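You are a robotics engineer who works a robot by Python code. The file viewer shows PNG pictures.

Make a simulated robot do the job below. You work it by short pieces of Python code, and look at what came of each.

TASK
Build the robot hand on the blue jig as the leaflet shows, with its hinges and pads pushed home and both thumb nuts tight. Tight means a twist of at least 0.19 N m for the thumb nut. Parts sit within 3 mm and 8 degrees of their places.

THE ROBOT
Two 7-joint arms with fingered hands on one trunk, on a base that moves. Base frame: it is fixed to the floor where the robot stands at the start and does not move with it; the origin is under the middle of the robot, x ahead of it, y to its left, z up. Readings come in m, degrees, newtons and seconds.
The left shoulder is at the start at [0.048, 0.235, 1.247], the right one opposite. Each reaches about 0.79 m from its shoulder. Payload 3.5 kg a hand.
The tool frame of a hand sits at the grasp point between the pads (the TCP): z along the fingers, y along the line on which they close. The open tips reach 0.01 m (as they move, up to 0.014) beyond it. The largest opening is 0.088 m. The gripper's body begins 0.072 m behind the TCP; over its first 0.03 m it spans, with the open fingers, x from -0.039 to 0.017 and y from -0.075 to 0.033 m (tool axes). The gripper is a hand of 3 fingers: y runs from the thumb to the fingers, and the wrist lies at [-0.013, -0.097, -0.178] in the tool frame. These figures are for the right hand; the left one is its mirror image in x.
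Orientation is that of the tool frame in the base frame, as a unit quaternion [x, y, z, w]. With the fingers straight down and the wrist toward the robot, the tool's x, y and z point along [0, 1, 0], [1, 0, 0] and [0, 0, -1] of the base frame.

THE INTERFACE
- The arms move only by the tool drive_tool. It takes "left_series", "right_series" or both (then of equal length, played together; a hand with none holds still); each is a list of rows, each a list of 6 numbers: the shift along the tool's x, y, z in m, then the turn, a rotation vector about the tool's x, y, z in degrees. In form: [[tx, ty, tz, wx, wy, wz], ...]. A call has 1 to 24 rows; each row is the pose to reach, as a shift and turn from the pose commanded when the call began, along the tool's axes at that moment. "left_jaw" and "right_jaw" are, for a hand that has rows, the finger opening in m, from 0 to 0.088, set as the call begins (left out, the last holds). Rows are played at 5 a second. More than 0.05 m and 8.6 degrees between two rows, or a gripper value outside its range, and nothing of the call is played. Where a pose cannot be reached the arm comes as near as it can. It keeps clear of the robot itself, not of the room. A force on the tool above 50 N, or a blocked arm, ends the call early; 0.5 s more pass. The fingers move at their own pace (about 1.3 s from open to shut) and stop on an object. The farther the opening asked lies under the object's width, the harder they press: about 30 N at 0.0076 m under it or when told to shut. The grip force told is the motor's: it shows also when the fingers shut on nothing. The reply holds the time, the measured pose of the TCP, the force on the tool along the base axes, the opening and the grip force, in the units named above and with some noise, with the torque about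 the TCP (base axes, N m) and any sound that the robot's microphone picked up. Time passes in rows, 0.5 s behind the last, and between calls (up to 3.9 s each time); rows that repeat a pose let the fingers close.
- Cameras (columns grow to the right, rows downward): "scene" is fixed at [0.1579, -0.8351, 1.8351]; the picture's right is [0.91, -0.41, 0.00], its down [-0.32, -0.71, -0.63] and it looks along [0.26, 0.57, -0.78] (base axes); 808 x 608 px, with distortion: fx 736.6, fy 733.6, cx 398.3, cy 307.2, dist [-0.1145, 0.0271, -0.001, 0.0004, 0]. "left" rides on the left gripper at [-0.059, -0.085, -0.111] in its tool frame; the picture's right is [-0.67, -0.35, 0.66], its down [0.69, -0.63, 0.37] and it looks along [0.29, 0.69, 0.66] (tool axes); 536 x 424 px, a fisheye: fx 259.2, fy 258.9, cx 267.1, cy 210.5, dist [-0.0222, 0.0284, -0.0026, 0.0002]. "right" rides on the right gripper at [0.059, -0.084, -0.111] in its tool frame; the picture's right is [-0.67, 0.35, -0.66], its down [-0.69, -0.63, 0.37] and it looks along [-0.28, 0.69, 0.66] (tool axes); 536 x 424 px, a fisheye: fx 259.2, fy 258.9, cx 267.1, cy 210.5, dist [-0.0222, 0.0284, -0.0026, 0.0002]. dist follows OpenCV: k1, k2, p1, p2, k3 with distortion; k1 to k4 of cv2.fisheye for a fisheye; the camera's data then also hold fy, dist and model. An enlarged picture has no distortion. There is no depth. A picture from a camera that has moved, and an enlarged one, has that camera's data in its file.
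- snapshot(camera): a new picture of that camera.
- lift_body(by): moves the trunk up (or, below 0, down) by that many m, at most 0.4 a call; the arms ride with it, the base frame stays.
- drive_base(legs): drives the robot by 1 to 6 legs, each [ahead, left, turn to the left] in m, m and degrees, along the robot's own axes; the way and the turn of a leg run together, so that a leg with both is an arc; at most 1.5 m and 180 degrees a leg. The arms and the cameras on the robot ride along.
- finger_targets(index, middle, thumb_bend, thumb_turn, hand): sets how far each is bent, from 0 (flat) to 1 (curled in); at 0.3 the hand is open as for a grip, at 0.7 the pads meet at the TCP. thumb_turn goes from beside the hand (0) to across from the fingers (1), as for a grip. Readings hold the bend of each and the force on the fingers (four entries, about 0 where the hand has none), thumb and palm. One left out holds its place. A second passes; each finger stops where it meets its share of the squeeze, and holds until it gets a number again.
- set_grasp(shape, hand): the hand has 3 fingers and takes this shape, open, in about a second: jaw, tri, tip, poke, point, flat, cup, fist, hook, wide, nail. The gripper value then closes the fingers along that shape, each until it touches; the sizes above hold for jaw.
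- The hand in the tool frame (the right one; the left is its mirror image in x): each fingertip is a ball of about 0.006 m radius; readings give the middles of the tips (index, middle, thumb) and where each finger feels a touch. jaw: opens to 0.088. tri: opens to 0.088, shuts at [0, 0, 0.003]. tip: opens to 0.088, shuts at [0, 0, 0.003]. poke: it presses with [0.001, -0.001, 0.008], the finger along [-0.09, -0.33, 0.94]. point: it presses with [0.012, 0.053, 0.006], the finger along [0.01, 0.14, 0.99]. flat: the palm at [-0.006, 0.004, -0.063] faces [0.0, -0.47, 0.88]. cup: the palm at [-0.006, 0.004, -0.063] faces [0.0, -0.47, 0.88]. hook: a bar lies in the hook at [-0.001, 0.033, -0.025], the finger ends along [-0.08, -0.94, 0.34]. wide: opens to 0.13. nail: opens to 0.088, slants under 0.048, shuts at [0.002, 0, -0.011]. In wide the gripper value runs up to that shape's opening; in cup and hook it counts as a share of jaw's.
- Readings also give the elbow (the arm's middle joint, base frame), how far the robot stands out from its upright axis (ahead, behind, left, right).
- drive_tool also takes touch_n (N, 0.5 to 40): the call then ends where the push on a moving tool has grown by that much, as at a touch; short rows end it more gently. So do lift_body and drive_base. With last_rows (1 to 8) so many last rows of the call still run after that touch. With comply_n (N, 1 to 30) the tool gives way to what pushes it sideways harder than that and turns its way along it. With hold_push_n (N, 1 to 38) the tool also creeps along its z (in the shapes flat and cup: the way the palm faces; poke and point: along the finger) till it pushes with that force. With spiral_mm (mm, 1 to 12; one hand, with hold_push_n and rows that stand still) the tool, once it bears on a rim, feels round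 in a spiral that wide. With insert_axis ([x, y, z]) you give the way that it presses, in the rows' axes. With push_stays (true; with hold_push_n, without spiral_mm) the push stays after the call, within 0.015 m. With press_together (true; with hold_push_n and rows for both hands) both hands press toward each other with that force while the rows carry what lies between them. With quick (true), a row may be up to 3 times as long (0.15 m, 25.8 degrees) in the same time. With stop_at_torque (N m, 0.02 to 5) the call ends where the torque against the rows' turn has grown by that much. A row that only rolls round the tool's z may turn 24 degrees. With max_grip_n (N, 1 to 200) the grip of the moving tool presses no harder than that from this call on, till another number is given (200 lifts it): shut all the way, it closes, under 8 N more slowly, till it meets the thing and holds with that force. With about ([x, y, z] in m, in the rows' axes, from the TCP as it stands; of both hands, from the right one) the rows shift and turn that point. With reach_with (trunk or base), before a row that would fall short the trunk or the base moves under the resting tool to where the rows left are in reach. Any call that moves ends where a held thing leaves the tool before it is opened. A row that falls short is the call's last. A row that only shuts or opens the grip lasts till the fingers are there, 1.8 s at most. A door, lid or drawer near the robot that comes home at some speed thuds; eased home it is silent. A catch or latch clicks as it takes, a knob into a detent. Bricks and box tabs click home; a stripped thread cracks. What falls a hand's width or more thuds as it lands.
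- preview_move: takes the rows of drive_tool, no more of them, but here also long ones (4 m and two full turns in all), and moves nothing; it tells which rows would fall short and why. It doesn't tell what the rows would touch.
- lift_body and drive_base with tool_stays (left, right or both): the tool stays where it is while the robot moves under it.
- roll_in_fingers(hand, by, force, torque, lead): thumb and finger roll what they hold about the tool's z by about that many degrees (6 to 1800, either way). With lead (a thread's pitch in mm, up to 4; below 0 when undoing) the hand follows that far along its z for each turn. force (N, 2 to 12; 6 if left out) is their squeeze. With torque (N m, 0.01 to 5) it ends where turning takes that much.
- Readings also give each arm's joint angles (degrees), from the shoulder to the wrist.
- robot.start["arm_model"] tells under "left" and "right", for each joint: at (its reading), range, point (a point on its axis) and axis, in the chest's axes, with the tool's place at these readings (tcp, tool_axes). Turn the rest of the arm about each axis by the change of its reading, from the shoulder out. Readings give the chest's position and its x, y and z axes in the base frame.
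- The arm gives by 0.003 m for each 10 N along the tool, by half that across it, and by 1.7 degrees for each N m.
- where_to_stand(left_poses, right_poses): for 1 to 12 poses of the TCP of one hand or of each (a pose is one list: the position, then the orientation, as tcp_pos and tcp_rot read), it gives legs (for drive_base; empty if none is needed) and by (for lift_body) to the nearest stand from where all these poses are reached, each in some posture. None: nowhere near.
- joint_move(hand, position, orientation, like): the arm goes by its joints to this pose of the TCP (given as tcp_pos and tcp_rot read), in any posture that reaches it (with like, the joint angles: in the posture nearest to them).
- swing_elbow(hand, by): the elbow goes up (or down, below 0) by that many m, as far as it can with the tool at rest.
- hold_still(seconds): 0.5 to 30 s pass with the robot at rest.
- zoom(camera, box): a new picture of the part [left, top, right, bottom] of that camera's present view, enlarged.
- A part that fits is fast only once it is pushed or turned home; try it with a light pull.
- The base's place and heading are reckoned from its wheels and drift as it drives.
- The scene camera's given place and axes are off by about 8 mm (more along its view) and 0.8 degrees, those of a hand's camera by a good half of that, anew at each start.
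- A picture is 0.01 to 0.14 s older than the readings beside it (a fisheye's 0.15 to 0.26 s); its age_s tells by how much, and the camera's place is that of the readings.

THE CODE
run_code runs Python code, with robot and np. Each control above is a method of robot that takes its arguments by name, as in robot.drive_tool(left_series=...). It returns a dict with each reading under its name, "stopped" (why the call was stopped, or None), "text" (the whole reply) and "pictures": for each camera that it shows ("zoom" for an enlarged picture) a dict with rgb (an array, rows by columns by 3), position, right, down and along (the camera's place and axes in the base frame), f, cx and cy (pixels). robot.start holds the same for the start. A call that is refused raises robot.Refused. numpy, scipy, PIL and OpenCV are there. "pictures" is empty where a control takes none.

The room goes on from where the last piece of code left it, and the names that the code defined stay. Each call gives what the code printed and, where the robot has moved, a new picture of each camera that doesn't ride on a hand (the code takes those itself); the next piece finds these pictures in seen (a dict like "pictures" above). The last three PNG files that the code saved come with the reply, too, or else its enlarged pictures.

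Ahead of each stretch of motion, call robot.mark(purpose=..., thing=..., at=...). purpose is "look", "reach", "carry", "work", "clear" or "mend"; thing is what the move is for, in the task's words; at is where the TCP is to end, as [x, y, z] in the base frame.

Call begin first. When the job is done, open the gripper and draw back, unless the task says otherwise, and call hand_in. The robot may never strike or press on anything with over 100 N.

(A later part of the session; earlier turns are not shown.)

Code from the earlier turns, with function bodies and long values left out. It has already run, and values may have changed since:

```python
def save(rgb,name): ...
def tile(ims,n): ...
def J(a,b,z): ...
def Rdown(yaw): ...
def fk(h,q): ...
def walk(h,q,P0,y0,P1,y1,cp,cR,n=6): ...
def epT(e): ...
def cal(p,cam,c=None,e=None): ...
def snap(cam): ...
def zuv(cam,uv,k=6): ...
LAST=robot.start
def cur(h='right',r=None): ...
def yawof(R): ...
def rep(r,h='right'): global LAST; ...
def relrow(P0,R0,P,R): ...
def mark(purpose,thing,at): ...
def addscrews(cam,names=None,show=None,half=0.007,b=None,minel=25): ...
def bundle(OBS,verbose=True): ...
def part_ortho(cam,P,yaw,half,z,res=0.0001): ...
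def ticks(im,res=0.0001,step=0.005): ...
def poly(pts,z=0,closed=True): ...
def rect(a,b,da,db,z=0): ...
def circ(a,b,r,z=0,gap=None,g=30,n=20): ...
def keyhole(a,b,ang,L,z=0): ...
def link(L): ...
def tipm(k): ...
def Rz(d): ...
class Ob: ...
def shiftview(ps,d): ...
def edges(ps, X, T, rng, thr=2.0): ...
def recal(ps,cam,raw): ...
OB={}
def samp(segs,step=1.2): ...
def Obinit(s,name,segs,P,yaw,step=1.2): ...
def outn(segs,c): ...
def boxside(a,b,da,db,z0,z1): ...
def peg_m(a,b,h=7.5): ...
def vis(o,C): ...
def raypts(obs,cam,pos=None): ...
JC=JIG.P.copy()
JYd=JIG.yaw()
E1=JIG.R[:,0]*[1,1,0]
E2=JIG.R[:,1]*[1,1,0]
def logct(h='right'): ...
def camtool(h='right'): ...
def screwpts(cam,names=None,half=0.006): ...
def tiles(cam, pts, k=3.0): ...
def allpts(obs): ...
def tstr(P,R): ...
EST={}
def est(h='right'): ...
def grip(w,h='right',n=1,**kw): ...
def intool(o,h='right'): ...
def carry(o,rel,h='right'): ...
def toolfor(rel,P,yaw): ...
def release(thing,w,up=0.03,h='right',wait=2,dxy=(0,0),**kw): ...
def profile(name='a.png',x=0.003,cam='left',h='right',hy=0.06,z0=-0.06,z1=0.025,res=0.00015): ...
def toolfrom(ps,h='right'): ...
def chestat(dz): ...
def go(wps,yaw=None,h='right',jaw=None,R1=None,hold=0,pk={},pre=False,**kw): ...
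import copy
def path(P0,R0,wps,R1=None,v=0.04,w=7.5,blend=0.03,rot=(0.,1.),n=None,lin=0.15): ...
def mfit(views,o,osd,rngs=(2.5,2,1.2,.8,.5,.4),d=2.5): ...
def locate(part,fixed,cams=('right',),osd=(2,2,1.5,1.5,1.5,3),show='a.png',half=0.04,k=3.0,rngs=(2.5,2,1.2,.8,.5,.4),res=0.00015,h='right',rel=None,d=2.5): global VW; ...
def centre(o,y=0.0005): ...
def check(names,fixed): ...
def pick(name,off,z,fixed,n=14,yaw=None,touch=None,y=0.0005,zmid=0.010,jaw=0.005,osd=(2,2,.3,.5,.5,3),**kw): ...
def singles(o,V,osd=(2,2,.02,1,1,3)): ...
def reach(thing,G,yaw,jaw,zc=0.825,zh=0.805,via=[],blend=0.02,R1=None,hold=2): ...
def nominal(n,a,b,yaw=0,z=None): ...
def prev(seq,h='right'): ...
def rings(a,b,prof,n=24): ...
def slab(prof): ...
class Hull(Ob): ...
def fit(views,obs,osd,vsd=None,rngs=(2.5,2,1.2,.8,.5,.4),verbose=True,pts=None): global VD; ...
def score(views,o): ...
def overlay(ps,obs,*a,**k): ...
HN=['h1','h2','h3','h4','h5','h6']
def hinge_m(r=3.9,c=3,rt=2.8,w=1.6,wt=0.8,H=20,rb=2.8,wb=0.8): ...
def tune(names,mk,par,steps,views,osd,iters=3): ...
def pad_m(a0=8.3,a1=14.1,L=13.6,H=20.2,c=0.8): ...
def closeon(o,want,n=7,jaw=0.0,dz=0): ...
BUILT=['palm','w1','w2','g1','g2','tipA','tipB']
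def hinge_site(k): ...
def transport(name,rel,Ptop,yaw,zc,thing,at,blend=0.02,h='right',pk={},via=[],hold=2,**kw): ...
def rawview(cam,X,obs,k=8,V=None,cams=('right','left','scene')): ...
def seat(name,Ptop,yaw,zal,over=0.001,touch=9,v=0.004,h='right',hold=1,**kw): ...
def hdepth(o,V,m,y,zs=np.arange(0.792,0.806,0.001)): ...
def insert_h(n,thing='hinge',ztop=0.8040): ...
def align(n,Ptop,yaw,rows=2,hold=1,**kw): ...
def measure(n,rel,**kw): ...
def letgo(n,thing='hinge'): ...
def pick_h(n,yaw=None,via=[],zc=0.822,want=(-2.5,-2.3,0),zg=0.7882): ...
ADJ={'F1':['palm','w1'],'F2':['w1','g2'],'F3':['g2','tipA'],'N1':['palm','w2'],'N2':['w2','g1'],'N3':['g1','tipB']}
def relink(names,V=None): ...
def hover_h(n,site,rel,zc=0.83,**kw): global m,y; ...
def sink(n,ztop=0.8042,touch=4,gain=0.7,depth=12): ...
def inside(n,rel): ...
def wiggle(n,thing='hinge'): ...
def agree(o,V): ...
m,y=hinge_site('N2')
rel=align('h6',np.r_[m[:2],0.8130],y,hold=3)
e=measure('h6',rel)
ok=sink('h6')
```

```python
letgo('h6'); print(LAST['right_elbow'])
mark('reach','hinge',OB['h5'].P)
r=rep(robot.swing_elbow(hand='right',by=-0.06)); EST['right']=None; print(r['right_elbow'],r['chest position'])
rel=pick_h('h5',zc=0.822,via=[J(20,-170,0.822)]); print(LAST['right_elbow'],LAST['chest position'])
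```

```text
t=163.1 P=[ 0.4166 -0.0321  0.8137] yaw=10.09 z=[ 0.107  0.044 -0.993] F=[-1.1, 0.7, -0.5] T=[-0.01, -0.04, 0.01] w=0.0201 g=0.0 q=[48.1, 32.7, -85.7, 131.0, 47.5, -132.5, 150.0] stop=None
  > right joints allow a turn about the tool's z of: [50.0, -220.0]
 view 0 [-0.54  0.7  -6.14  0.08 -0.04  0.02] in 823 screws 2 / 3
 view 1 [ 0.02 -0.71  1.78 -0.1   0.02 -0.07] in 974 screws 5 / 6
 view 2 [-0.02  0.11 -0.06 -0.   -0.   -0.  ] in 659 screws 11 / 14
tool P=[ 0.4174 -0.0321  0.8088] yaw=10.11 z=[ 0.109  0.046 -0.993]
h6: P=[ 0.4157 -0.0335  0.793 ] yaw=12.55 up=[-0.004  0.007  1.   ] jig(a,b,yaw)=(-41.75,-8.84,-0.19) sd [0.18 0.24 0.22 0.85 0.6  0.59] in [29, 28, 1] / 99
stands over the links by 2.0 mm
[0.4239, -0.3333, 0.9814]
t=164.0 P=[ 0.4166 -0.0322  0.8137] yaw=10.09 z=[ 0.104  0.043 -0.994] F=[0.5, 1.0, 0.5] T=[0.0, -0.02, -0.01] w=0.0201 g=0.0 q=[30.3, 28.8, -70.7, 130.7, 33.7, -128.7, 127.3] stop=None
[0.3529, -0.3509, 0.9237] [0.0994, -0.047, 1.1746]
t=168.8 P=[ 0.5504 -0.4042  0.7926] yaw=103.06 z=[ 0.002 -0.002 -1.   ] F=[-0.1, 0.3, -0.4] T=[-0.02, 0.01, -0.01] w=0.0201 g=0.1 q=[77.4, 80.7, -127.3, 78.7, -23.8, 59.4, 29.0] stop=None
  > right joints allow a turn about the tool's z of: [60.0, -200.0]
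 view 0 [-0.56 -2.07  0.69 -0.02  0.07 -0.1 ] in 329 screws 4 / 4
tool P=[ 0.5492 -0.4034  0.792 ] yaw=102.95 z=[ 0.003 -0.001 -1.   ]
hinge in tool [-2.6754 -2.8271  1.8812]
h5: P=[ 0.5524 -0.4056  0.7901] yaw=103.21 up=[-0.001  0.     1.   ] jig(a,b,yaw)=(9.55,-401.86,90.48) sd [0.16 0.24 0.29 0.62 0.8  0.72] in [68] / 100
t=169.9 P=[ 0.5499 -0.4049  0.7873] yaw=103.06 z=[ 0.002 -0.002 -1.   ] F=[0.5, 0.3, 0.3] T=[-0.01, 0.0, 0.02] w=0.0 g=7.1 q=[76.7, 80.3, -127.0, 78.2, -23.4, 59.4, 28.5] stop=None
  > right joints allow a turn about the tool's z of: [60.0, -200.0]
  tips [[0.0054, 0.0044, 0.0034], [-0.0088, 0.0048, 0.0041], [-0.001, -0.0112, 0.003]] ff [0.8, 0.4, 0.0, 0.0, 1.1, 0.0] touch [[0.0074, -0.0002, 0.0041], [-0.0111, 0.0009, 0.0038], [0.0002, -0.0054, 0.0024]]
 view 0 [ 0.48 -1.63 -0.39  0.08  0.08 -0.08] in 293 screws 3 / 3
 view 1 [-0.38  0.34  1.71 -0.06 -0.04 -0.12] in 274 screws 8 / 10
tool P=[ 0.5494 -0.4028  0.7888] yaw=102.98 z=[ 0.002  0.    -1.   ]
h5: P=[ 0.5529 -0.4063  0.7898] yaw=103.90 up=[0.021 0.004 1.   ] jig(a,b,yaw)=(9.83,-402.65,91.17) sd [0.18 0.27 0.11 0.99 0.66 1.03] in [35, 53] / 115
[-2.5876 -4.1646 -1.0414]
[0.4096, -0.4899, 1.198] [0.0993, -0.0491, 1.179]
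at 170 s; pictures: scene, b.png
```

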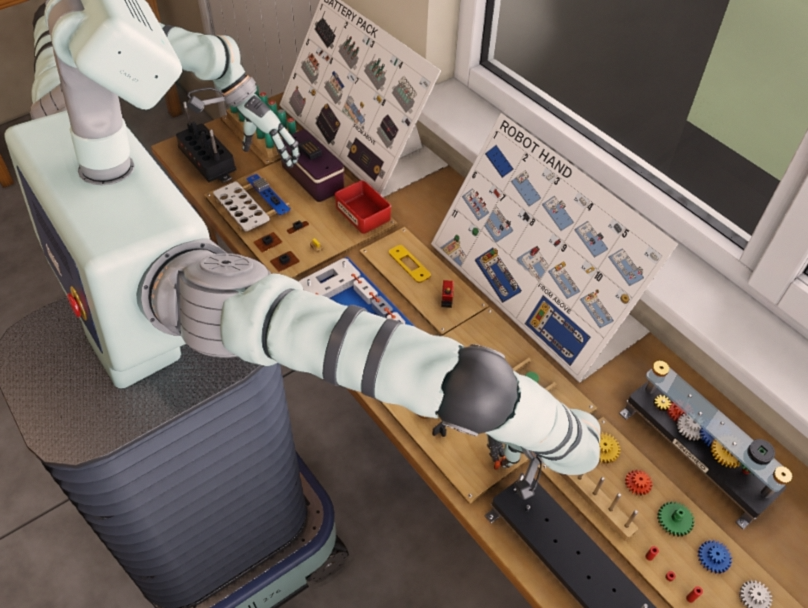

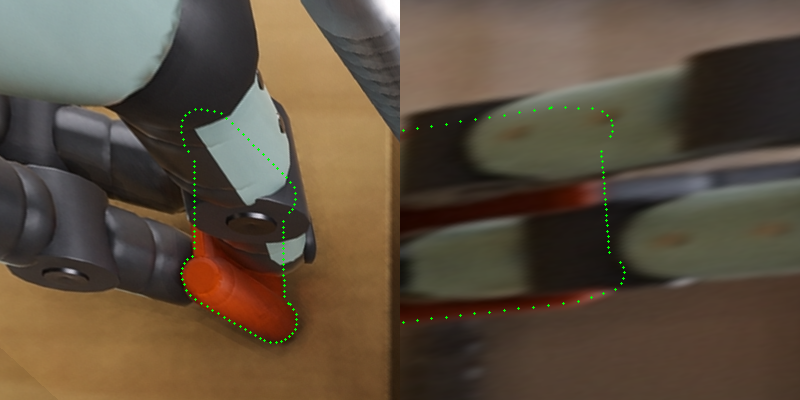

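```python
e=hover_h('h5','N3',rel,zc=0.828)
```

```text
N3 a,b -41.73 -56.85 yaw -1.54 len 22.03
t=175.2 P=[ 0.43   -0.0782  0.8145] yaw=10.39 z=[ 0.001 -0.024 -1.   ] F=[0.0, 0.0, -1.1] T=[0.07, -0.01, 0.0] w=0.0017 g=4.8 q=[68.0, 41.7, -101.1, 134.1, 56.2, -116.7, 157.3] stop=None
  > right joints allow a turn about the tool's z of: [10.0, -250.0]
[[0.0053, 0.0029, 0.0032], [-0.0102, 0.0061, 0.0022], [0.0001, -0.008, 0.0017]] [2.9, 1.9, 0.0, 0.0, 3.9, 0.0]
 view 0 [-0.3   0.89  1.06  0.02 -0.1  -0.12] in 854 screws 6 / 10
 view 1 [-1.04  1.01 -0.09 -0.1  -0.06 -0.07] in 956 screws 8 / 10
 view 2 [-0.06  0.04  0.01 -0.   -0.    0.  ] in 102 screws 10 / 13
tool P=[ 0.4307 -0.0765  0.8157] yaw=10.36 z=[ 0.001 -0.024 -1.   ]
h5: P=[ 0.4275 -0.0784  0.8182] yaw=6.82 up=[0.033 0.015 0.999] jig(a,b,yaw)=(-40.18,-55.23,-5.92) sd [0.2  0.2  0.19 0.85 0.71 0.62] in [44, 43, 0] / 98
per view da,db,score [[0.16, -0.06, 44.39], [-0.0, 0.1, 40.8], [0.0, 0.0, 0.0]]
bottom off by a,b 0.83 1.48 yaw -4.37 z 0.7982
g1: P=[ 0.4208 -0.0572  0.7909] yaw=12.66 up=[0.005 0.001 1.   ] jig(a,b,yaw)=(-41.99,-33.11,-0.08) sd [0.05 0.07 0.05 0.05 0.05 0.23] in [141, 124, 0] / 160
tipB: P=[ 0.432  -0.1048  0.7909] yaw=14.17 up=[0.002 0.003 1.   ] jig(a,b,yaw)=(-41.59,-82.00,1.44) sd [0.07 0.08 0.05 0.05 0.05 0.29] in [101, 71, 3] / 167
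N3 a,b -41.97 -57.06 yaw 0.16 len 21.9
t=176.3 P=[ 0.4282 -0.0804  0.8107] yaw=16.62 z=[ 0.037 -0.01  -0.999] F=[-0.3, -0.3, 0.8] T=[0.0, 0.02, 0.03] w=0.0017 g=5.4 q=[68.6, 43.2, -105.5, 134.8, 46.5, -110.5, 151.9] stop=None
  > right joints allow a turn about the tool's z of: [70.0, -260.0]
 view 0 [-1.45  0.76  0.13 -0.01 -0.07  0.07] in 1008 screws 6 / 8
 view 1 [-0.93  0.78 -0.22 -0.1  -0.03 -0.07] in 1041 screws 9 / 10
 view 2 [-0.05  0.09 -0.11 -0.   -0.    0.  ] in 265 screws 9 / 12
tool P=[ 0.4288 -0.0805  0.8102] yaw=16.68 z=[ 0.038 -0.009 -0.999]
h5: P=[ 0.4263 -0.0827  0.8123] yaw=15.25 up=[-0.002  0.001  1.   ] jig(a,b,yaw)=(-42.24,-59.14,2.52) sd [0.17 0.2  0.16 0.85 0.72 0.43] in [49, 47, 2] / 99
per view da,db,score [[-0.01, 0.02, 45.74], [0.01, -0.04, 44.69], [-0.46, -0.05, 2.0]]
bottom off by a,b -0.24 -2.11 yaw 2.36 z 0.7923
at 176 s; pictures: scene, a.png
```

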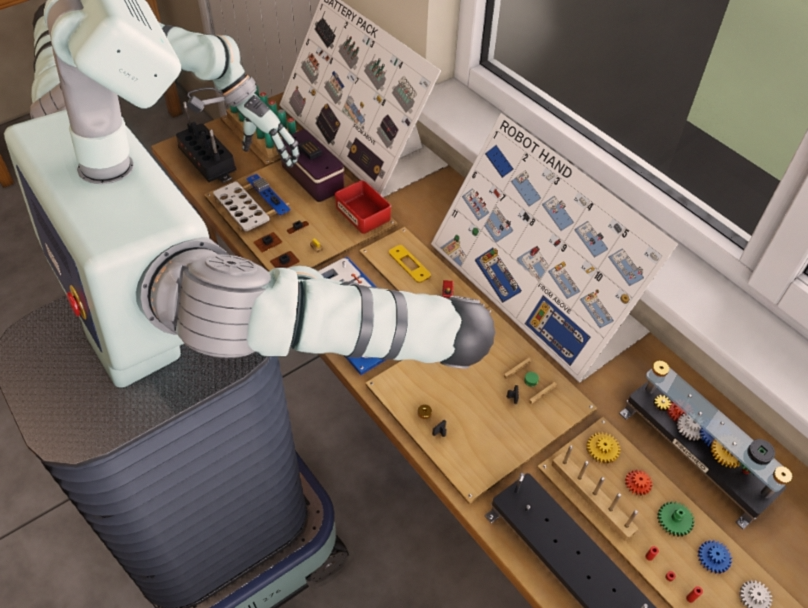

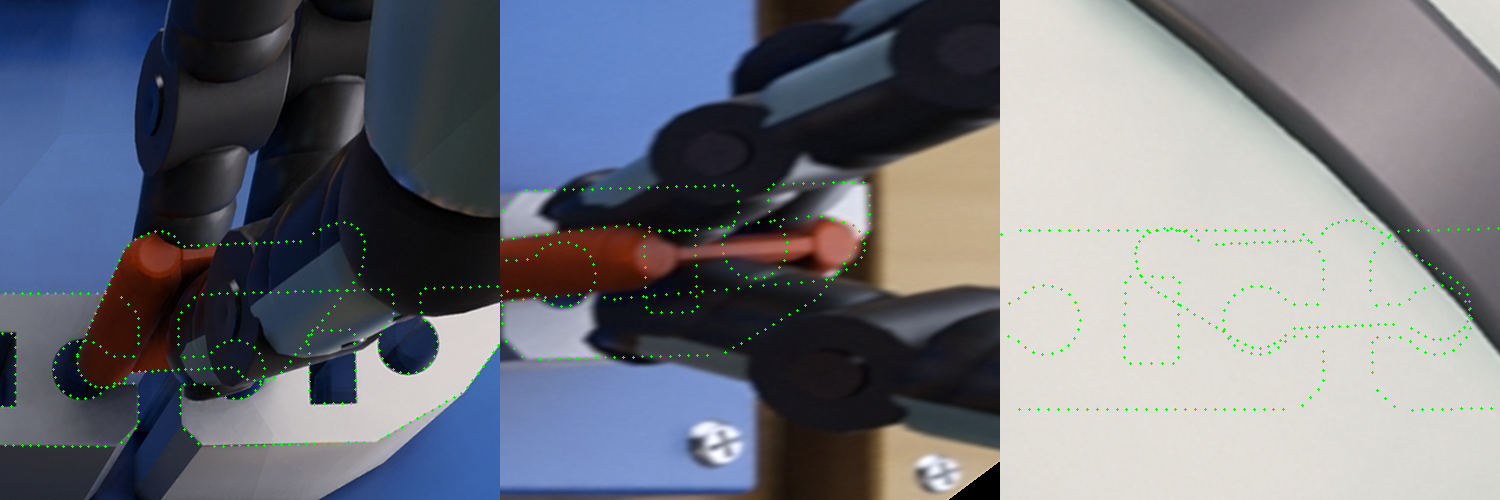

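```python
o=OB['h5']; rel=intool(o); P,R=est()
r=go([P+0.0016*E2+0.0002*E1+[0,0,0.0002]],R1=Rz(-1.2)@R,pk=dict(n=1),hold=3); e=measure('h5',rel)
assert e<1.3
ok=sink('h5'); print(ok)
```

```text
t=177.2 P=[ 0.4277 -0.0785  0.8103] yaw=15.22 z=[ 0.038 -0.006 -0.999] F=[0.1, 0.5, -0.9] T=[-0.01, -0.02, -0.03] w=0.0017 g=4.9 q=[68.0, 42.6, -104.6, 134.6, 47.9, -112.4, 153.5] stop=None
  > right joints allow a turn about the tool's z of: [30.0, -260.0]
 view 0 [-0.78  0.71 -0.49  0.04 -0.04 -0.08] in 998 screws 6 / 8
 view 1 [-0.94  1.1  -0.22 -0.12 -0.05 -0.07] in 1046 screws 9 / 10
 view 2 [-0.04  0.09 -0.09 -0.   -0.   -0.  ] in 259 screws 11 / 12
tool P=[ 0.4282 -0.078   0.8108] yaw=15.27 z=[ 0.038 -0.006 -0.999]
h5: P=[ 0.4257 -0.0802  0.8129] yaw=13.71 up=[-0.006  0.003  1.   ] jig(a,b,yaw)=(-42.33,-56.56,0.97) sd [0.18 0.2  0.17 0.9  0.71 0.45] in [45, 51, 0] / 99
per view da,db,score [[-0.01, 0.03, 47.07], [0.01, -0.06, 48.47], [0.07, -0.34, 3.0]]
bottom off by a,b -0.25 0.41 yaw 0.81 z 0.7929
t=178.4 P=[ 0.4279 -0.0798  0.8014] yaw=14.81 z=[ 0.038 -0.006 -0.999] F=[0.2, -0.2, -0.1] T=[-0.02, -0.01, 0.01] w=0.0017 g=4.9 q=[66.9, 42.2, -105.0, 133.3, 46.6, -111.9, 153.5] stop=None
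  > right joints allow a turn about the tool's z of: [70.0, -260.0]
[2.8, 1.8, 0.0, 0.0, 3.8, 0.1]
 view 0 [ 0.48 -0.31  1.78  0.09 -0.16 -0.1 ] in 935 screws 3 / 4
 view 1 [-0.93  1.09 -0.05 -0.11 -0.04 -0.08] in 1046 screws 8 / 10
 view 2 [-0.04  0.09 -0.1  -0.   -0.   -0.  ] in 326 screws 11 / 13
tool P=[ 0.4288 -0.0795  0.8045] yaw=14.80 z=[ 0.04  -0.006 -0.999]
h5: P=[ 0.4267 -0.0814  0.8062] yaw=14.18 up=[-0.011 -0.01   1.   ] jig(a,b,yaw)=(-41.59,-57.99,1.45) sd [0.15 0.19 0.18 0.88 0.75 0.47] in [40, 42, 5] / 100
bottom off by a,b 0.64 -0.79 yaw 1.29 z 0.7862
True
at 178 s; pictures: scene, a.png, c.png
```

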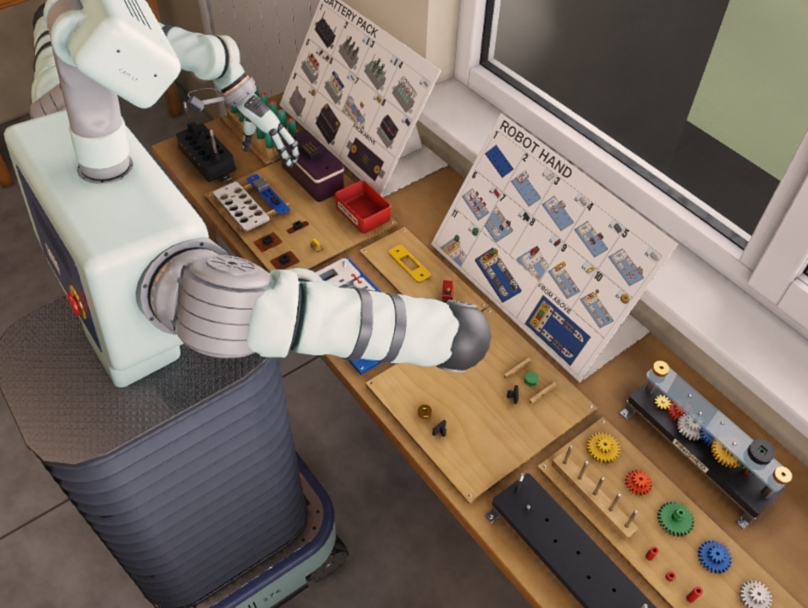

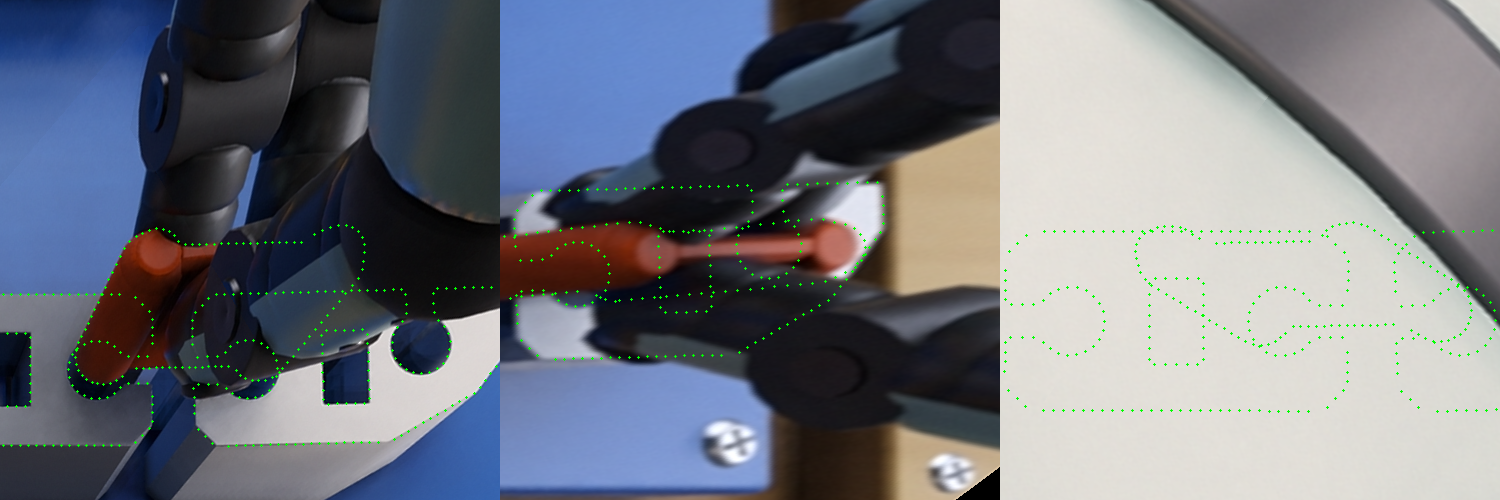

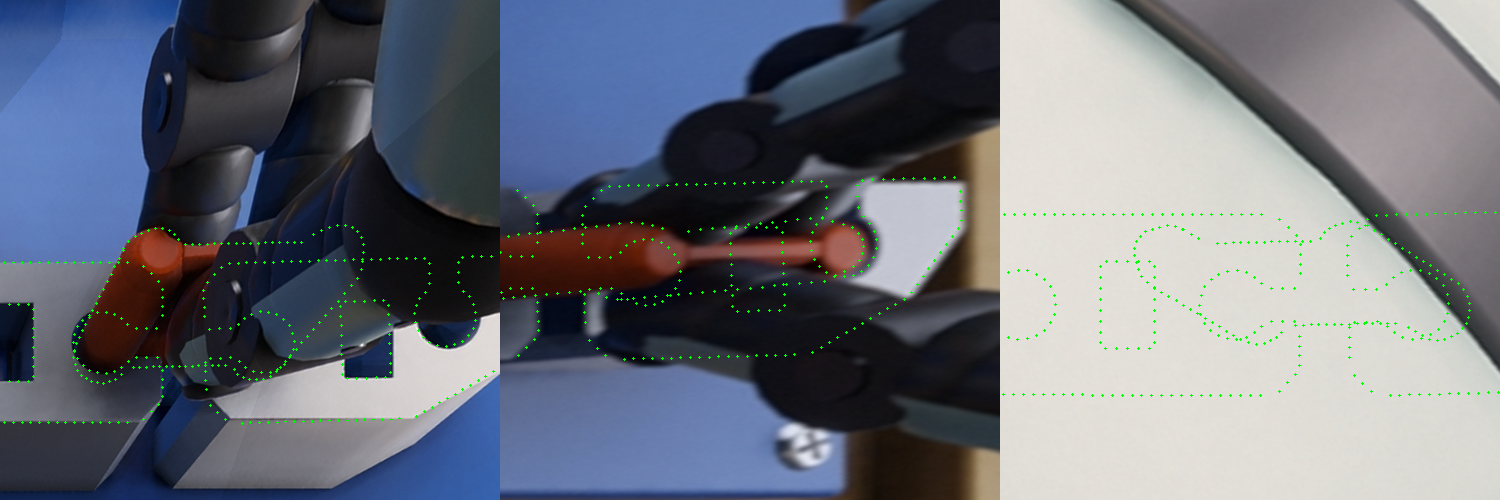

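```python
letgo('h5')
mark('work','hinge',np.r_[m[:2],0.801])
r=rep(robot.set_grasp(shape='poke',hand='right')); EST['right']=None; print(r['right_fingertips'],r['right_bend'])
V=locate(None,[OB[k] for k in BUILT],cams=('right','left','scene'),k=4)
profile('a.png',x=0.001); save(snap('right')['rgb'],'b.png')
```

```text
t=180.5 P=[ 0.4279 -0.0794  0.8157] yaw=14.81 z=[ 0.038 -0.006 -0.999] F=[-0.2, -1.2, 0.1] T=[0.01, -0.02, 0.0] w=0.0196 g=0.0 q=[67.8, 43.2, -103.5, 135.4, 49.1, -113.5, 153.5] stop=None
  > right joints allow a turn about the tool's z of: [30.0, -260.0]
 view 0 [-0.66  0.52 -0.82  0.08 -0.02  0.08] in 932 screws 6 / 9
 view 1 [-0.94  1.04 -0.23 -0.13 -0.05 -0.07] in 1085 screws 8 / 10
 view 2 [-0.04  0.06 -0.07 -0.   -0.   -0.  ] in 245 screws 11 / 12
tool P=[ 0.429  -0.0796  0.8146] yaw=14.82 z=[ 0.037 -0.006 -0.999]
h5: P=[ 0.4264 -0.0801  0.7931] yaw=12.43 up=[ 0.016 -0.009  1.   ] jig(a,b,yaw)=(-41.61,-56.66,-0.30) sd [0.17 0.2  0.2  0.78 0.58 0.57] in [43, 23, 1] / 99
stands over the links by 2.1 mm
t=182.1 P=[ 0.4279 -0.0792  0.8157] yaw=14.81 z=[ 0.038 -0.006 -0.999] F=[-0.4, 0.5, 0.4] T=[0.01, 0.01, 0.01] w=0.0 g=0.1 q=[67.8, 43.2, -103.5, 135.4, 49.1, -113.5, 153.5] stop=None
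[[0.0019, 0.0035, 0.0041], [-0.008, -0.0031, -0.0349], [0.011, 0.0019, -0.0318]] [0.68, 0.89, 1.0, 0.9]
 view 0 [-0.63  0.45  0.58  0.03 -0.06  0.04] in 880 screws 6 / 7
 view 1 [-1.05  0.98 -0.04 -0.1  -0.06 -0.08] in 1079 screws 9 / 10
 view 2 [-0.02  0.09 -0.1  -0.    0.   -0.  ] in 222 screws 11 / 13
tool P=[ 0.4291 -0.0797  0.816 ] yaw=14.81 z=[ 0.038 -0.007 -0.999]
at 182 s; pictures: scene, a.png, b.png
```

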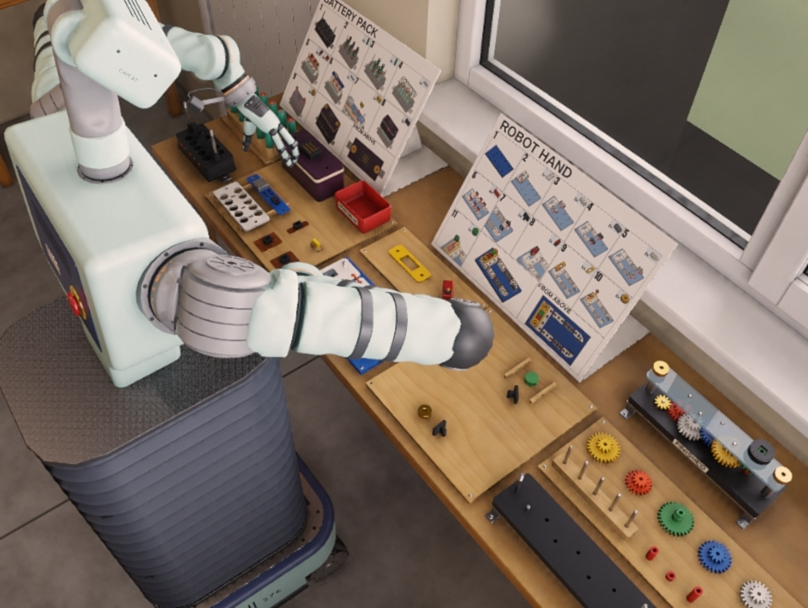

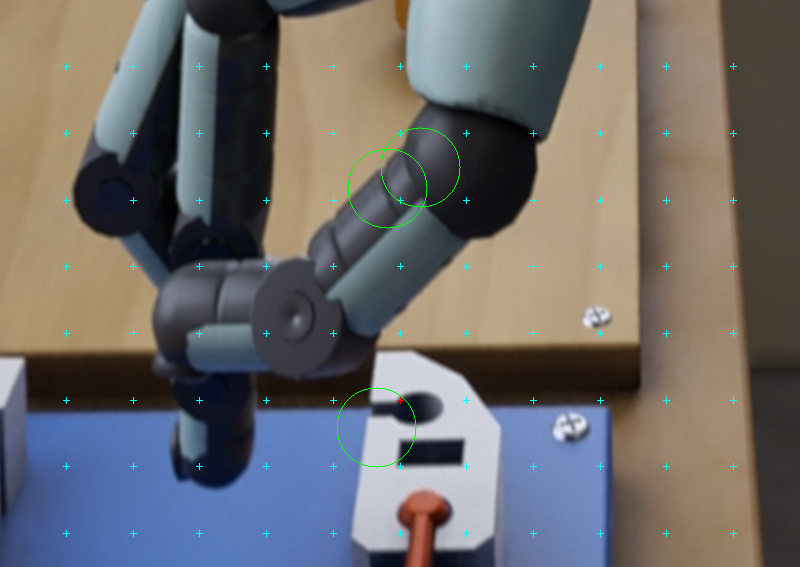

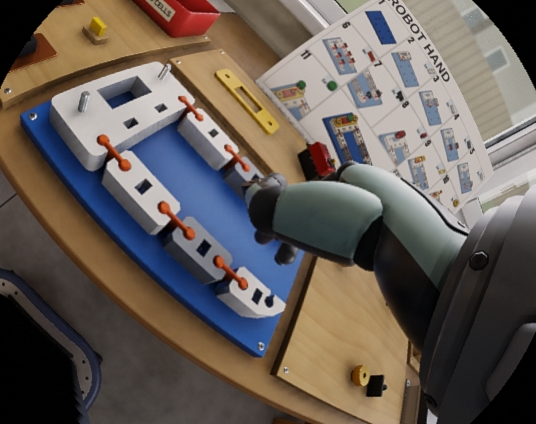

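```python
BALL=np.array([0.0015,0.0012,0.0026]); RP=Rdown(JYd)
def press(X,thing,n=15,back=0,nxt=None,over=0.009):
    P0,R0=est(); T=np.array(X)+[0,0,0.006]-RP@BALL; mark('work',thing,T)
    rows=path(P0,R0,[np.r_[T[:2],max(P0[2],T[2]+0.006)],T+[0,0,0.003]],RP,v=0.02,blend=0.006)
    rows+=[relrow(P0,R0,T-[0,0,z],RP) for z in np.linspace(0,over,5)]
    kw={}
    if back: rows+=[relrow(P0,R0,T-[0,0,over-0.006*(i+1)],RP) for i in range(back)]; kw['last_rows']=back
    r=rep(robot.drive_tool(right_series=rows,touch_n=n,**kw)); EST['right']=None; print('  touch at',T,'tips',r['right_fingertips'][0],r['right_finger forces'],r.get('right_touch')); return r
r=press(OB['h5'].P*[1,1,0]+[0,0,0.7928],'hinge')
V=locate(None,[OB[k] for k in BUILT],cams=('right','left','scene'),k=4); profile('a.png',x=0.001); save(rawview('right',OB['h5'].P,[OB['h5']],5),'b.png')
```

```text
t=184.3 P=[ 0.4262 -0.0822  0.7979] yaw=12.68 z=[ 0.003  0.008 -1.   ] F=[-1.4, -0.5, 3.3] T=[0.01, 0.0, -0.01] w=0.0 g=0.0 q=[66.5, 42.9, -104.2, 133.4, 47.5, -110.6, 154.3] stop=stopped in row 6 (right hand): the force on the tool changed by as much as was asked; the commanded pose now lies on the row's line, as far along as the tool got
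  > right joints allow a turn about the tool's z of: [60.0, -270.0]
  > stopped in row 6 (right hand): the force on the tool changed by as much as was asked; the commanded pose now lies on the row's line, as far along as the tool got
  touch at [ 0.4256 -0.0819  0.8014] tips [0.0025, -0.002, 0.002] [4.1, 0.1, 0.0, 0.0, 0.0, 0.0] [[0.0044, 0.0011, 0.0069], None, None]
 view 0 [-1.66  0.51  0.61  0.04 -0.1  -0.04] in 867 screws 4 / 6
 view 1 [-0.73  1.16 -0.68 -0.13 -0.02 -0.06] in 939 screws 7 / 10
 view 2 [-0.02  0.09 -0.09 -0.    0.   -0.  ] in 332 screws 11 / 13
tool P=[ 0.4265 -0.0815  0.7991] yaw=12.69 z=[ 0.004  0.006 -1.   ]
at 184 s; pictures: scene, a.png, b.png
```

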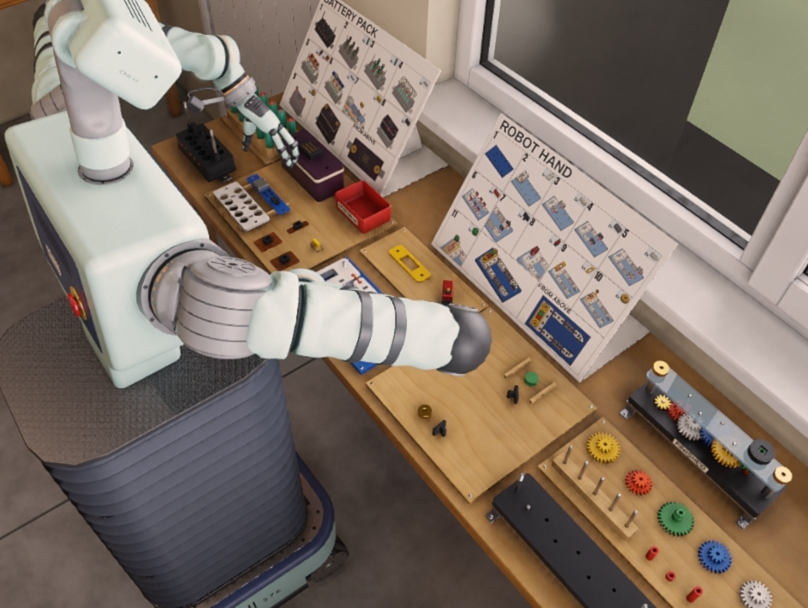

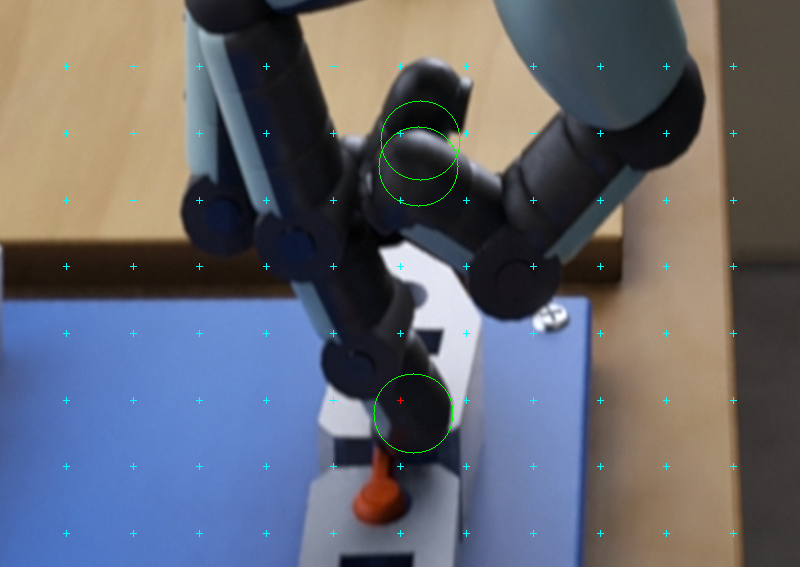

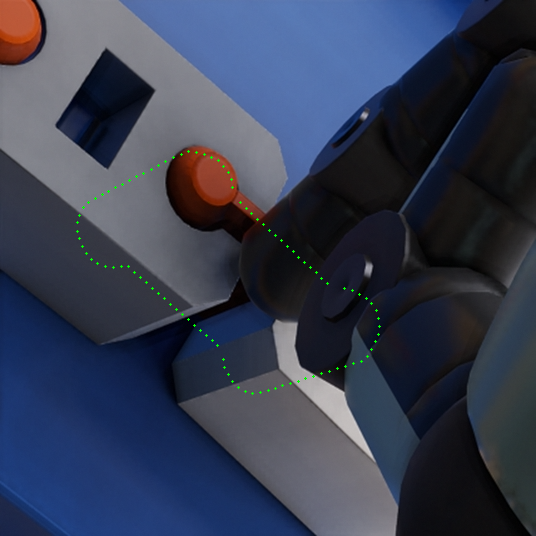

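```python
BALL=np.array([0.002,-0.0008,0.0026])
def press(X,thing,n=14,back=2,over=0.009):
    P0,R0=est(); T=np.array(X)+[0,0,0.006]-RP@BALL; mark('work',thing,T); zc=T[2]+0.007
    wps=([np.r_[P0[:2],zc]] if P0[2]<zc-0.004 else [])+[np.r_[T[:2],zc],T+[0,0,0.002]]
    rows=path(P0,R0,wps,RP,v=0.022,blend=0.005)
    rows+=[relrow(P0,R0,T-[0,0,z],RP) for z in np.linspace(0.001,over,4)]
    rows+=[relrow(P0,R0,T-[0,0,over-0.006*(i+1)],RP) for i in range(back)]
    assert 'every row is in reach' in robot.preview_move(right_series=rows)['text']
    r=rep(robot.drive_tool(right_series=rows,touch_n=n,last_rows=back)); EST['right']=None; print('  touch at',T,'tips',r['right_fingertips'][0]); return r
for n in ['h6','h4','h2','h1','h3']:
    r=press(np.r_[OB[n].P[:2],0.7928],'hinge')
V=locate(None,[OB[k] for k in BUILT],cams=('right','left','scene'),k=4)
fit(V,[OB[n] for n in HN],[(.4,.4,1,1,1,1.5)]*6,rngs=(1,.6,.4))
save(tile([overlay(v,[],JC,(0.07,0.12),0.791,res=0.00025) for v in V[1:]],1),'a.png')
```

```text
t=188.7 P=[ 0.4158 -0.034   0.8042] yaw=12.75 z=[-0.001 -0.002 -1.   ] F=[-0.1, 0.3, 0.7] T=[0.03, -0.01, 0.03] w=0.0 g=0.0 q=[62.7, 34.1, -96.2, 129.0, 55.7, -120.0, 154.2] stop=None
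  > right joints allow a turn about the tool's z of: [20.0, -230.0]
  > a touch in row 9; it went on from row 10
  touch at [ 0.4169 -0.0353  0.8014] tips [0.0008, 0.0022, 0.0029]
t=193.3 P=[0.4055 0.0198 0.8105] yaw=12.75 z=[ 0.004 -0.001 -1.   ] F=[0.6, 0.0, 0.2] T=[0.0, -0.02, -0.01] w=0.0 g=0.0 q=[63.0, 23.4, -92.0, 121.7, 62.2, -126.4, 156.1] stop=None
  > right joints allow a turn about the tool's z of: [10.0, -200.0]
  > a touch in row 8; it went on from row 9
  touch at [0.404  0.0212 0.8014] tips [0.0023, 0.0, 0.0028]
t=198.9 P=[0.4833 0.0374 0.8042] yaw=12.75 z=[-0.004 -0.002 -1.   ] F=[0.6, 0.4, -0.6] T=[0.0, -0.01, 0.01] w=0.0 g=0.0 q=[67.2, 26.6, -88.5, 109.7, 56.4, -105.9, 138.0] stop=None
  > right joints allow a turn about the tool's z of: [50.0, -210.0]
  > a touch in row 11; it went on from row 12
  touch at [0.486  0.0393 0.8014] tips [0.0023, 0.0, 0.0028]
t=203.1 P=[ 0.4978 -0.0157  0.8037] yaw=12.75 z=[-0.004 -0.002 -1.   ] F=[0.3, -1.4, -0.1] T=[-0.01, 0.0, -0.02] w=0.0 g=0.0 q=[65.4, 37.1, -89.4, 116.6, 52.3, -101.0, 134.9] stop=None
  > right joints allow a turn about the tool's z of: [30.0, -230.0]
  touch at [ 0.4991 -0.0172  0.8014] tips [0.0021, 0.0015, 0.003]
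t=207.0 P=[ 0.5103 -0.0642  0.8049] yaw=12.68 z=[-0.004 -0.002 -1.   ] F=[-1.0, 0.2, -0.1] T=[-0.01, 0.0, 0.0] w=0.0 g=0.1 q=[64.7, 46.6, -90.7, 121.5, 48.2, -94.6, 131.6] stop=None
  > right joints allow a turn about the tool's z of: [40.0, -260.0]
  touch at [ 0.5099 -0.064   0.8014] tips [0.0013, 0.0004, 0.0031]
 view 0 [-1.2   0.22 -0.01 -0.05 -0.23 -0.05] in 679 screws 3 / 5
 view 1 [-0.87  0.81 -0.14 -0.07 -0.08 -0.07] in 684 screws 9 / 10
 view 2 [-0.01  0.07 -0.09  0.    0.   -0.01] in 45 screws 9 / 12
tool P=[ 0.5116 -0.0643  0.806 ] yaw=12.73 z=[ 0.    -0.004 -1.   ]
h1: P=[ 0.4978 -0.0155  0.7927] yaw=13.36 up=[0.001 0.006 1.   ] jig(a,b,yaw)=(42.30,-9.40,0.62) sd [0.15 0.14 0.21 0.74 0.55 0.66] in [48, 28, 3] / 102
h2: P=[0.4848 0.0411 0.7928] yaw=12.89 up=[-0.015 -0.006  1.   ] jig(a,b,yaw)=(42.06,48.75,0.15) sd [0.15 0.17 0.24 0.75 0.88 0.7 ] in [31, 19, 0] / 100
h3: P=[ 0.5086 -0.0622  0.7928] yaw=13.89 up=[0.007 0.015 1.   ] jig(a,b,yaw)=(42.47,-57.32,1.16) sd [0.16 0.17 0.25 0.76 0.72 0.66] in [35, 16, 10] / 100
h4: P=[0.4028 0.023  0.793 ] yaw=12.98 up=[ 0.005 -0.019  1.   ] jig(a,b,yaw)=(-41.95,49.11,0.24) sd [0.15 0.25 0.34 0.88 0.64 0.75] in [22, 13, 0] / 98
h5: P=[ 0.4265 -0.0802  0.7936] yaw=12.90 up=[ 0.018 -0.01   1.   ] jig(a,b,yaw)=(-41.57,-56.74,0.17) sd [0.14 0.26 0.34 0.76 0.7  0.46] in [20, 23, 3] / 100
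h6: P=[ 0.4156 -0.0335  0.7929] yaw=12.44 up=[-0.002  0.006  1.   ] jig(a,b,yaw)=(-41.91,-8.81,-0.29) sd [0.11 0.18 0.31 0.79 0.64 0.64] in [36, 16, 0] / 99
at 207 s; pictures: scene, a.png
```

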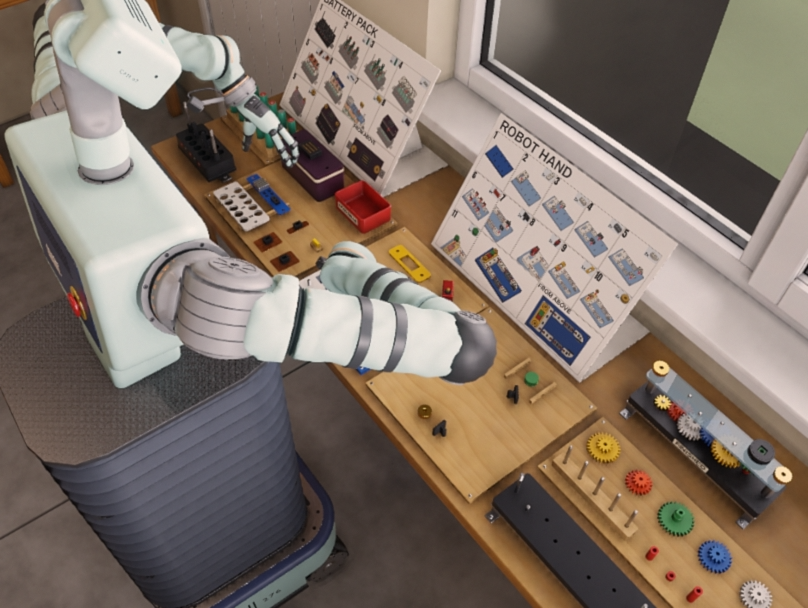

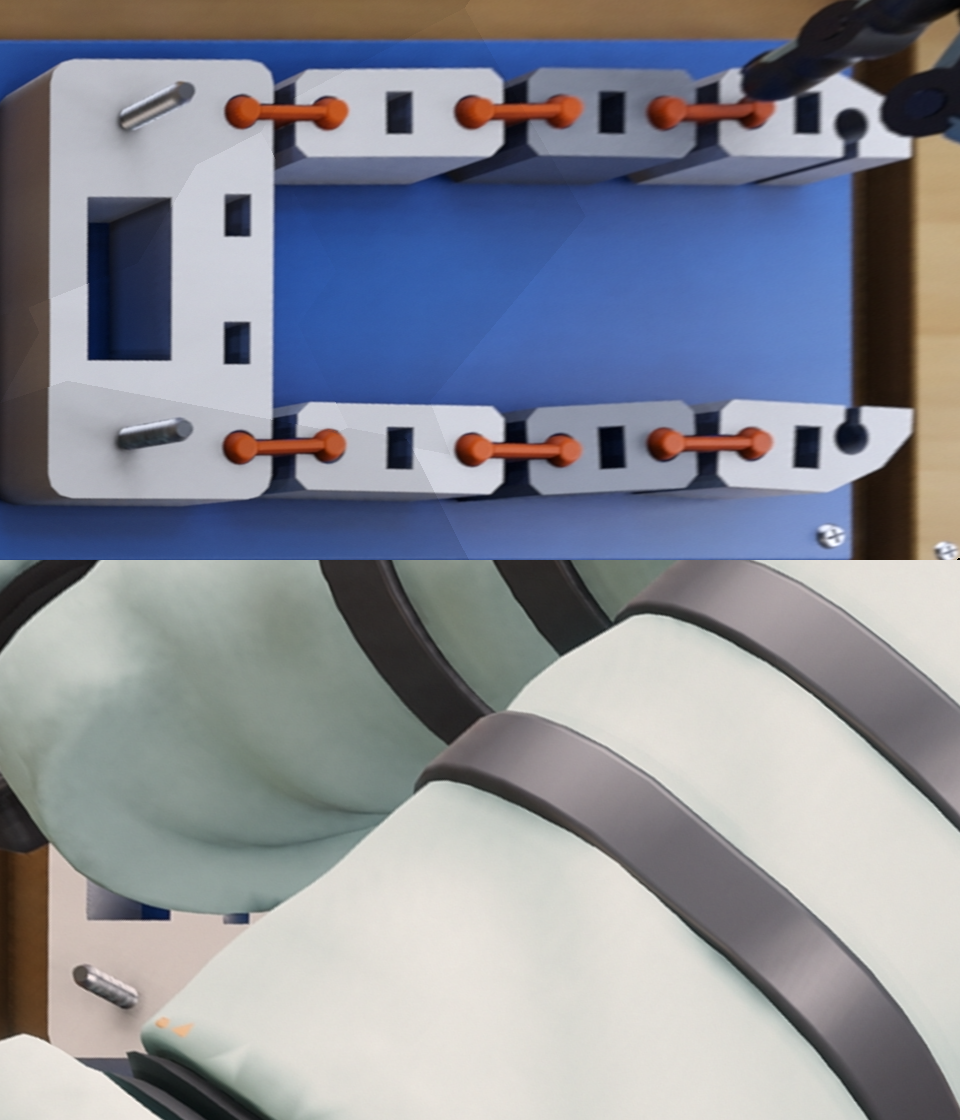

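```python
U=np.array([0,0,0.04]); G1=OB['p1'].w((6,0,-2)); G2=OB['p2'].w((6,0,-2)); DN=J(-33,-93,0.802); DF=J(33,-93,0.802)
prev([(G1+U,-28.4),(G1,-28.4),(G1+U,-28.4),(DN+U*.7,14),(DN,14),(DN+U*.5,14),(G2+U,-72),(G2,-72),(G2+U,-72),(DF+U*.7,12),(DF,12)])
prev([(G2+U,-72),(G2,-72),(G2+U,-72),(DF+U*.7,12),(DF,12),(DF+U*.5,12),(G1+U,-28.4),(G1,-28.4),(G1+U,-28.4),(DN+U*.7,14),(DN,14)])
prev([(G2+U,108),(G2,108),(G2+U,108),(DF+U*.7,192),(DF,192)])
```

```text
17 every row is in reach
right fingertips at the last pose, as now bent (base frame): [[0.508, -0.097, 0.798], [0.507, -0.108, 0.84], [0.505, -0.095, 0.836]]
17 every row is in reach
right fingertips at the last pose, as now bent (base frame): [[0.444, -0.112, 0.798], [0.443, -0.122, 0.84], [0.441, -0.11, 0.836]]
9 every row is in reach
right fingertips at the last pose, as now bent (base frame): [[0.509, -0.101, 0.798], [0.51, -0.091, 0.84], [0.511, -0.104, 0.836]]
at 207 s; pictures: scene
```

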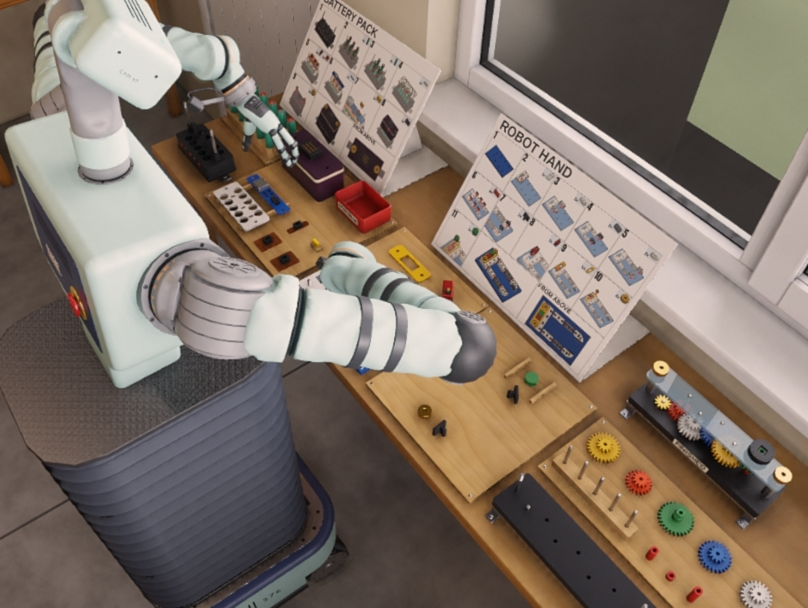

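```python
TRAY=['p1','p2','n1','n2','sp','rail']
o=OB['p1']; want=np.array([-0.5,-5.8,0]); Rg=Rdown(o.yaw()); G=np.r_[(o.P-Rg@want*0.001)[:2],0.7882]
mark('reach','pad',G); P0,_=est()
r=go([np.r_[P0[:2]-0.02*E2[:2],0.822],np.r_[G[:2],0.822]],o.yaw(),pk=dict(blend=0.02,rot=(0.1,1)))
r=rep(robot.set_grasp(shape='jaw',hand='right')); EST['right']=None
locate(None,[OB[k] for k in TRAY])
r=go([G+[0,0,0.016],G+[0,0,0.0005]],o.yaw(),jaw=0.034,pk=dict(v=0.008,blend=0.005),hold=3); print(r['right_fingertips'])
locate(None,[OB[k] for k in TRAY]); print(intool(o)[0]*1000)
c=copy.copy(o); fit(VW,[c],[(1,1,.3,2,2,2)],rngs=(1.5,1,.6,.4)); save(rawview('right',o.P,[c],4),'a.png')
```

```text
t=209.4 P=[ 0.6305 -0.3038  0.8192] yaw=-28.57 z=[ 0.005  0.008 -1.   ] F=[0.7, -0.4, -0.3] T=[-0.02, -0.03, 0.0] w=0.0 g=0.0 q=[61.5, 74.7, -86.3, 111.1, 56.3, -81.3, 137.7] stop=None
  > right joints allow a turn about the tool's z of: [30.0, -80.0]
t=210.3 P=[ 0.6311 -0.3008  0.8198] yaw=-28.57 z=[ 0.005  0.008 -1.   ] F=[-0.3, 0.0, -0.2] T=[0.01, -0.05, 0.02] w=0.0779 g=0.0 q=[61.5, 74.5, -86.3, 111.0, 56.3, -81.4, 137.7] stop=None
 view 0 [-0.27  1.24  1.93 -0.05  0.03 -0.07] in 399 screws 1 / 3
tool P=[ 0.6308 -0.3015  0.8208] yaw=-28.63 z=[ 0.005  0.008 -1.   ]
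t=212.3 P=[ 0.6336 -0.3012  0.7877] yaw=-28.32 z=[-0.004 -0.005 -1.   ] F=[-0.1, -0.1, -0.5] T=[0.0, -0.01, -0.02] w=0.0341 g=0.2 q=[58.7, 70.6, -86.8, 105.9, 52.7, -79.0, 137.2] stop=None
  > right joints allow a turn about the tool's z of: [40.0, -360.0]
[[0.0048, 0.0232, 0.0047], [-0.0087, 0.023, 0.0025], [-0.0004, -0.0232, 0.0019]]
 view 0 [ 0.68  0.96  1.64  0.08 -0.13 -0.03] in 260 screws 2 / 3
tool P=[ 0.6341 -0.3014  0.7893] yaw=-28.31 z=[-0.002 -0.001 -1.   ]
[-1.2247 -7.1395 -0.6462]
p1: P=[ 0.627  -0.2992  0.79  ] yaw=-27.90 up=[-0.009  0.003  1.   ] jig(a,b,yaw)=(105.77,-314.58,-40.63) sd [0.22 0.38 0.27 1.09 0.79 0.8 ] in [71] / 113
at 212 s; pictures: scene, a.png
```

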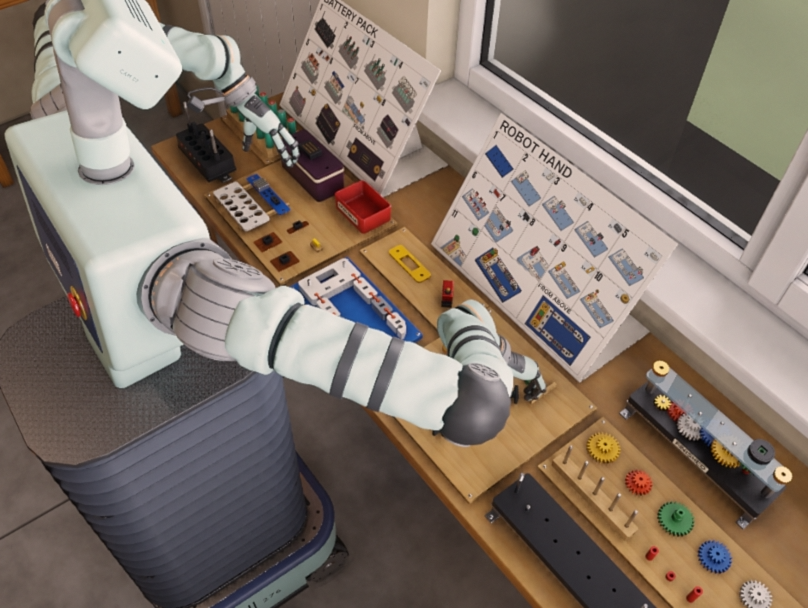

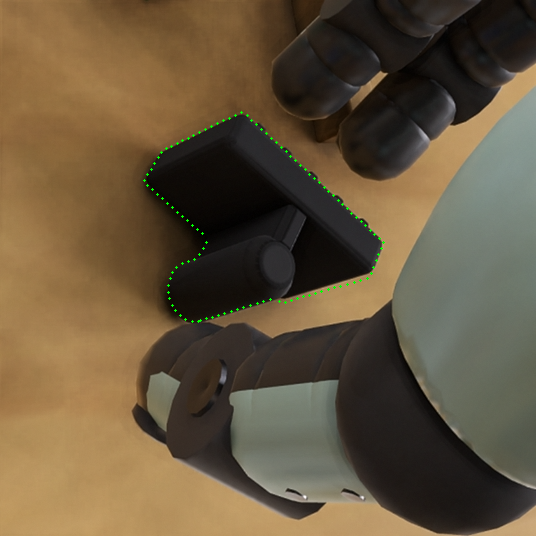

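```python
r=closeon(o,(-0.1,-6.3,0),n=7,dz=0.001); TRAY.remove('p1')
locate(o,[OB[k] for k in TRAY],cams=('right','left'),osd=(1.5,1.5,.5,4,4,4),half=0.03,d=1.5,show='b.png'); rel=intool(o); print(rel[0]*1000); save(rawview('right',o.P,[o],4),'a.png')
```

```text
t=213.4 P=[ 0.633  -0.3013  0.7867] yaw=-28.32 z=[-0.004 -0.005 -1.   ] F=[0.9, 0.0, 2.1] T=[-0.01, -0.02, 0.05] w=0.0114 g=4.2 q=[58.6, 70.7, -86.9, 106.0, 52.5, -78.9, 137.3] stop=None
  > right joints allow a turn about the tool's z of: [40.0, -360.0]
  tips [[0.0046, 0.0103, 0.0048], [-0.0085, 0.0124, 0.0047], [-0.0003, -0.0175, 0.003]] ff [2.0, 1.0, 0.1, 0.0, 2.6, 0.0] touch [[0.0042, 0.0062, 0.0053], [-0.0099, 0.0063, 0.0039], [0.0, -0.012, 0.0029]]
 view 0 [-1.14  3.32 -0.01  0.01 -0.04 -0.06] in 175 screws 3 / 3
 view 1 [-0.74  0.59  0.14 -0.03 -0.11 -0.06] in 215 screws 9 / 11
tool P=[ 0.6325 -0.3021  0.7877] yaw=-28.30 z=[ 0.    -0.003 -1.   ]
p1: P=[ 0.6252 -0.3     0.7897] yaw=-20.40 up=[-0.022 -0.023  0.999] jig(a,b,yaw)=(103.80,-314.98,-33.13) sd [0.19 0.33 0.19 0.91 0.72 0.65] in [67, 53] / 113
[-1.6441 -7.4725 -2.0516]
at 213 s; pictures: scene, b.png, a.png
```

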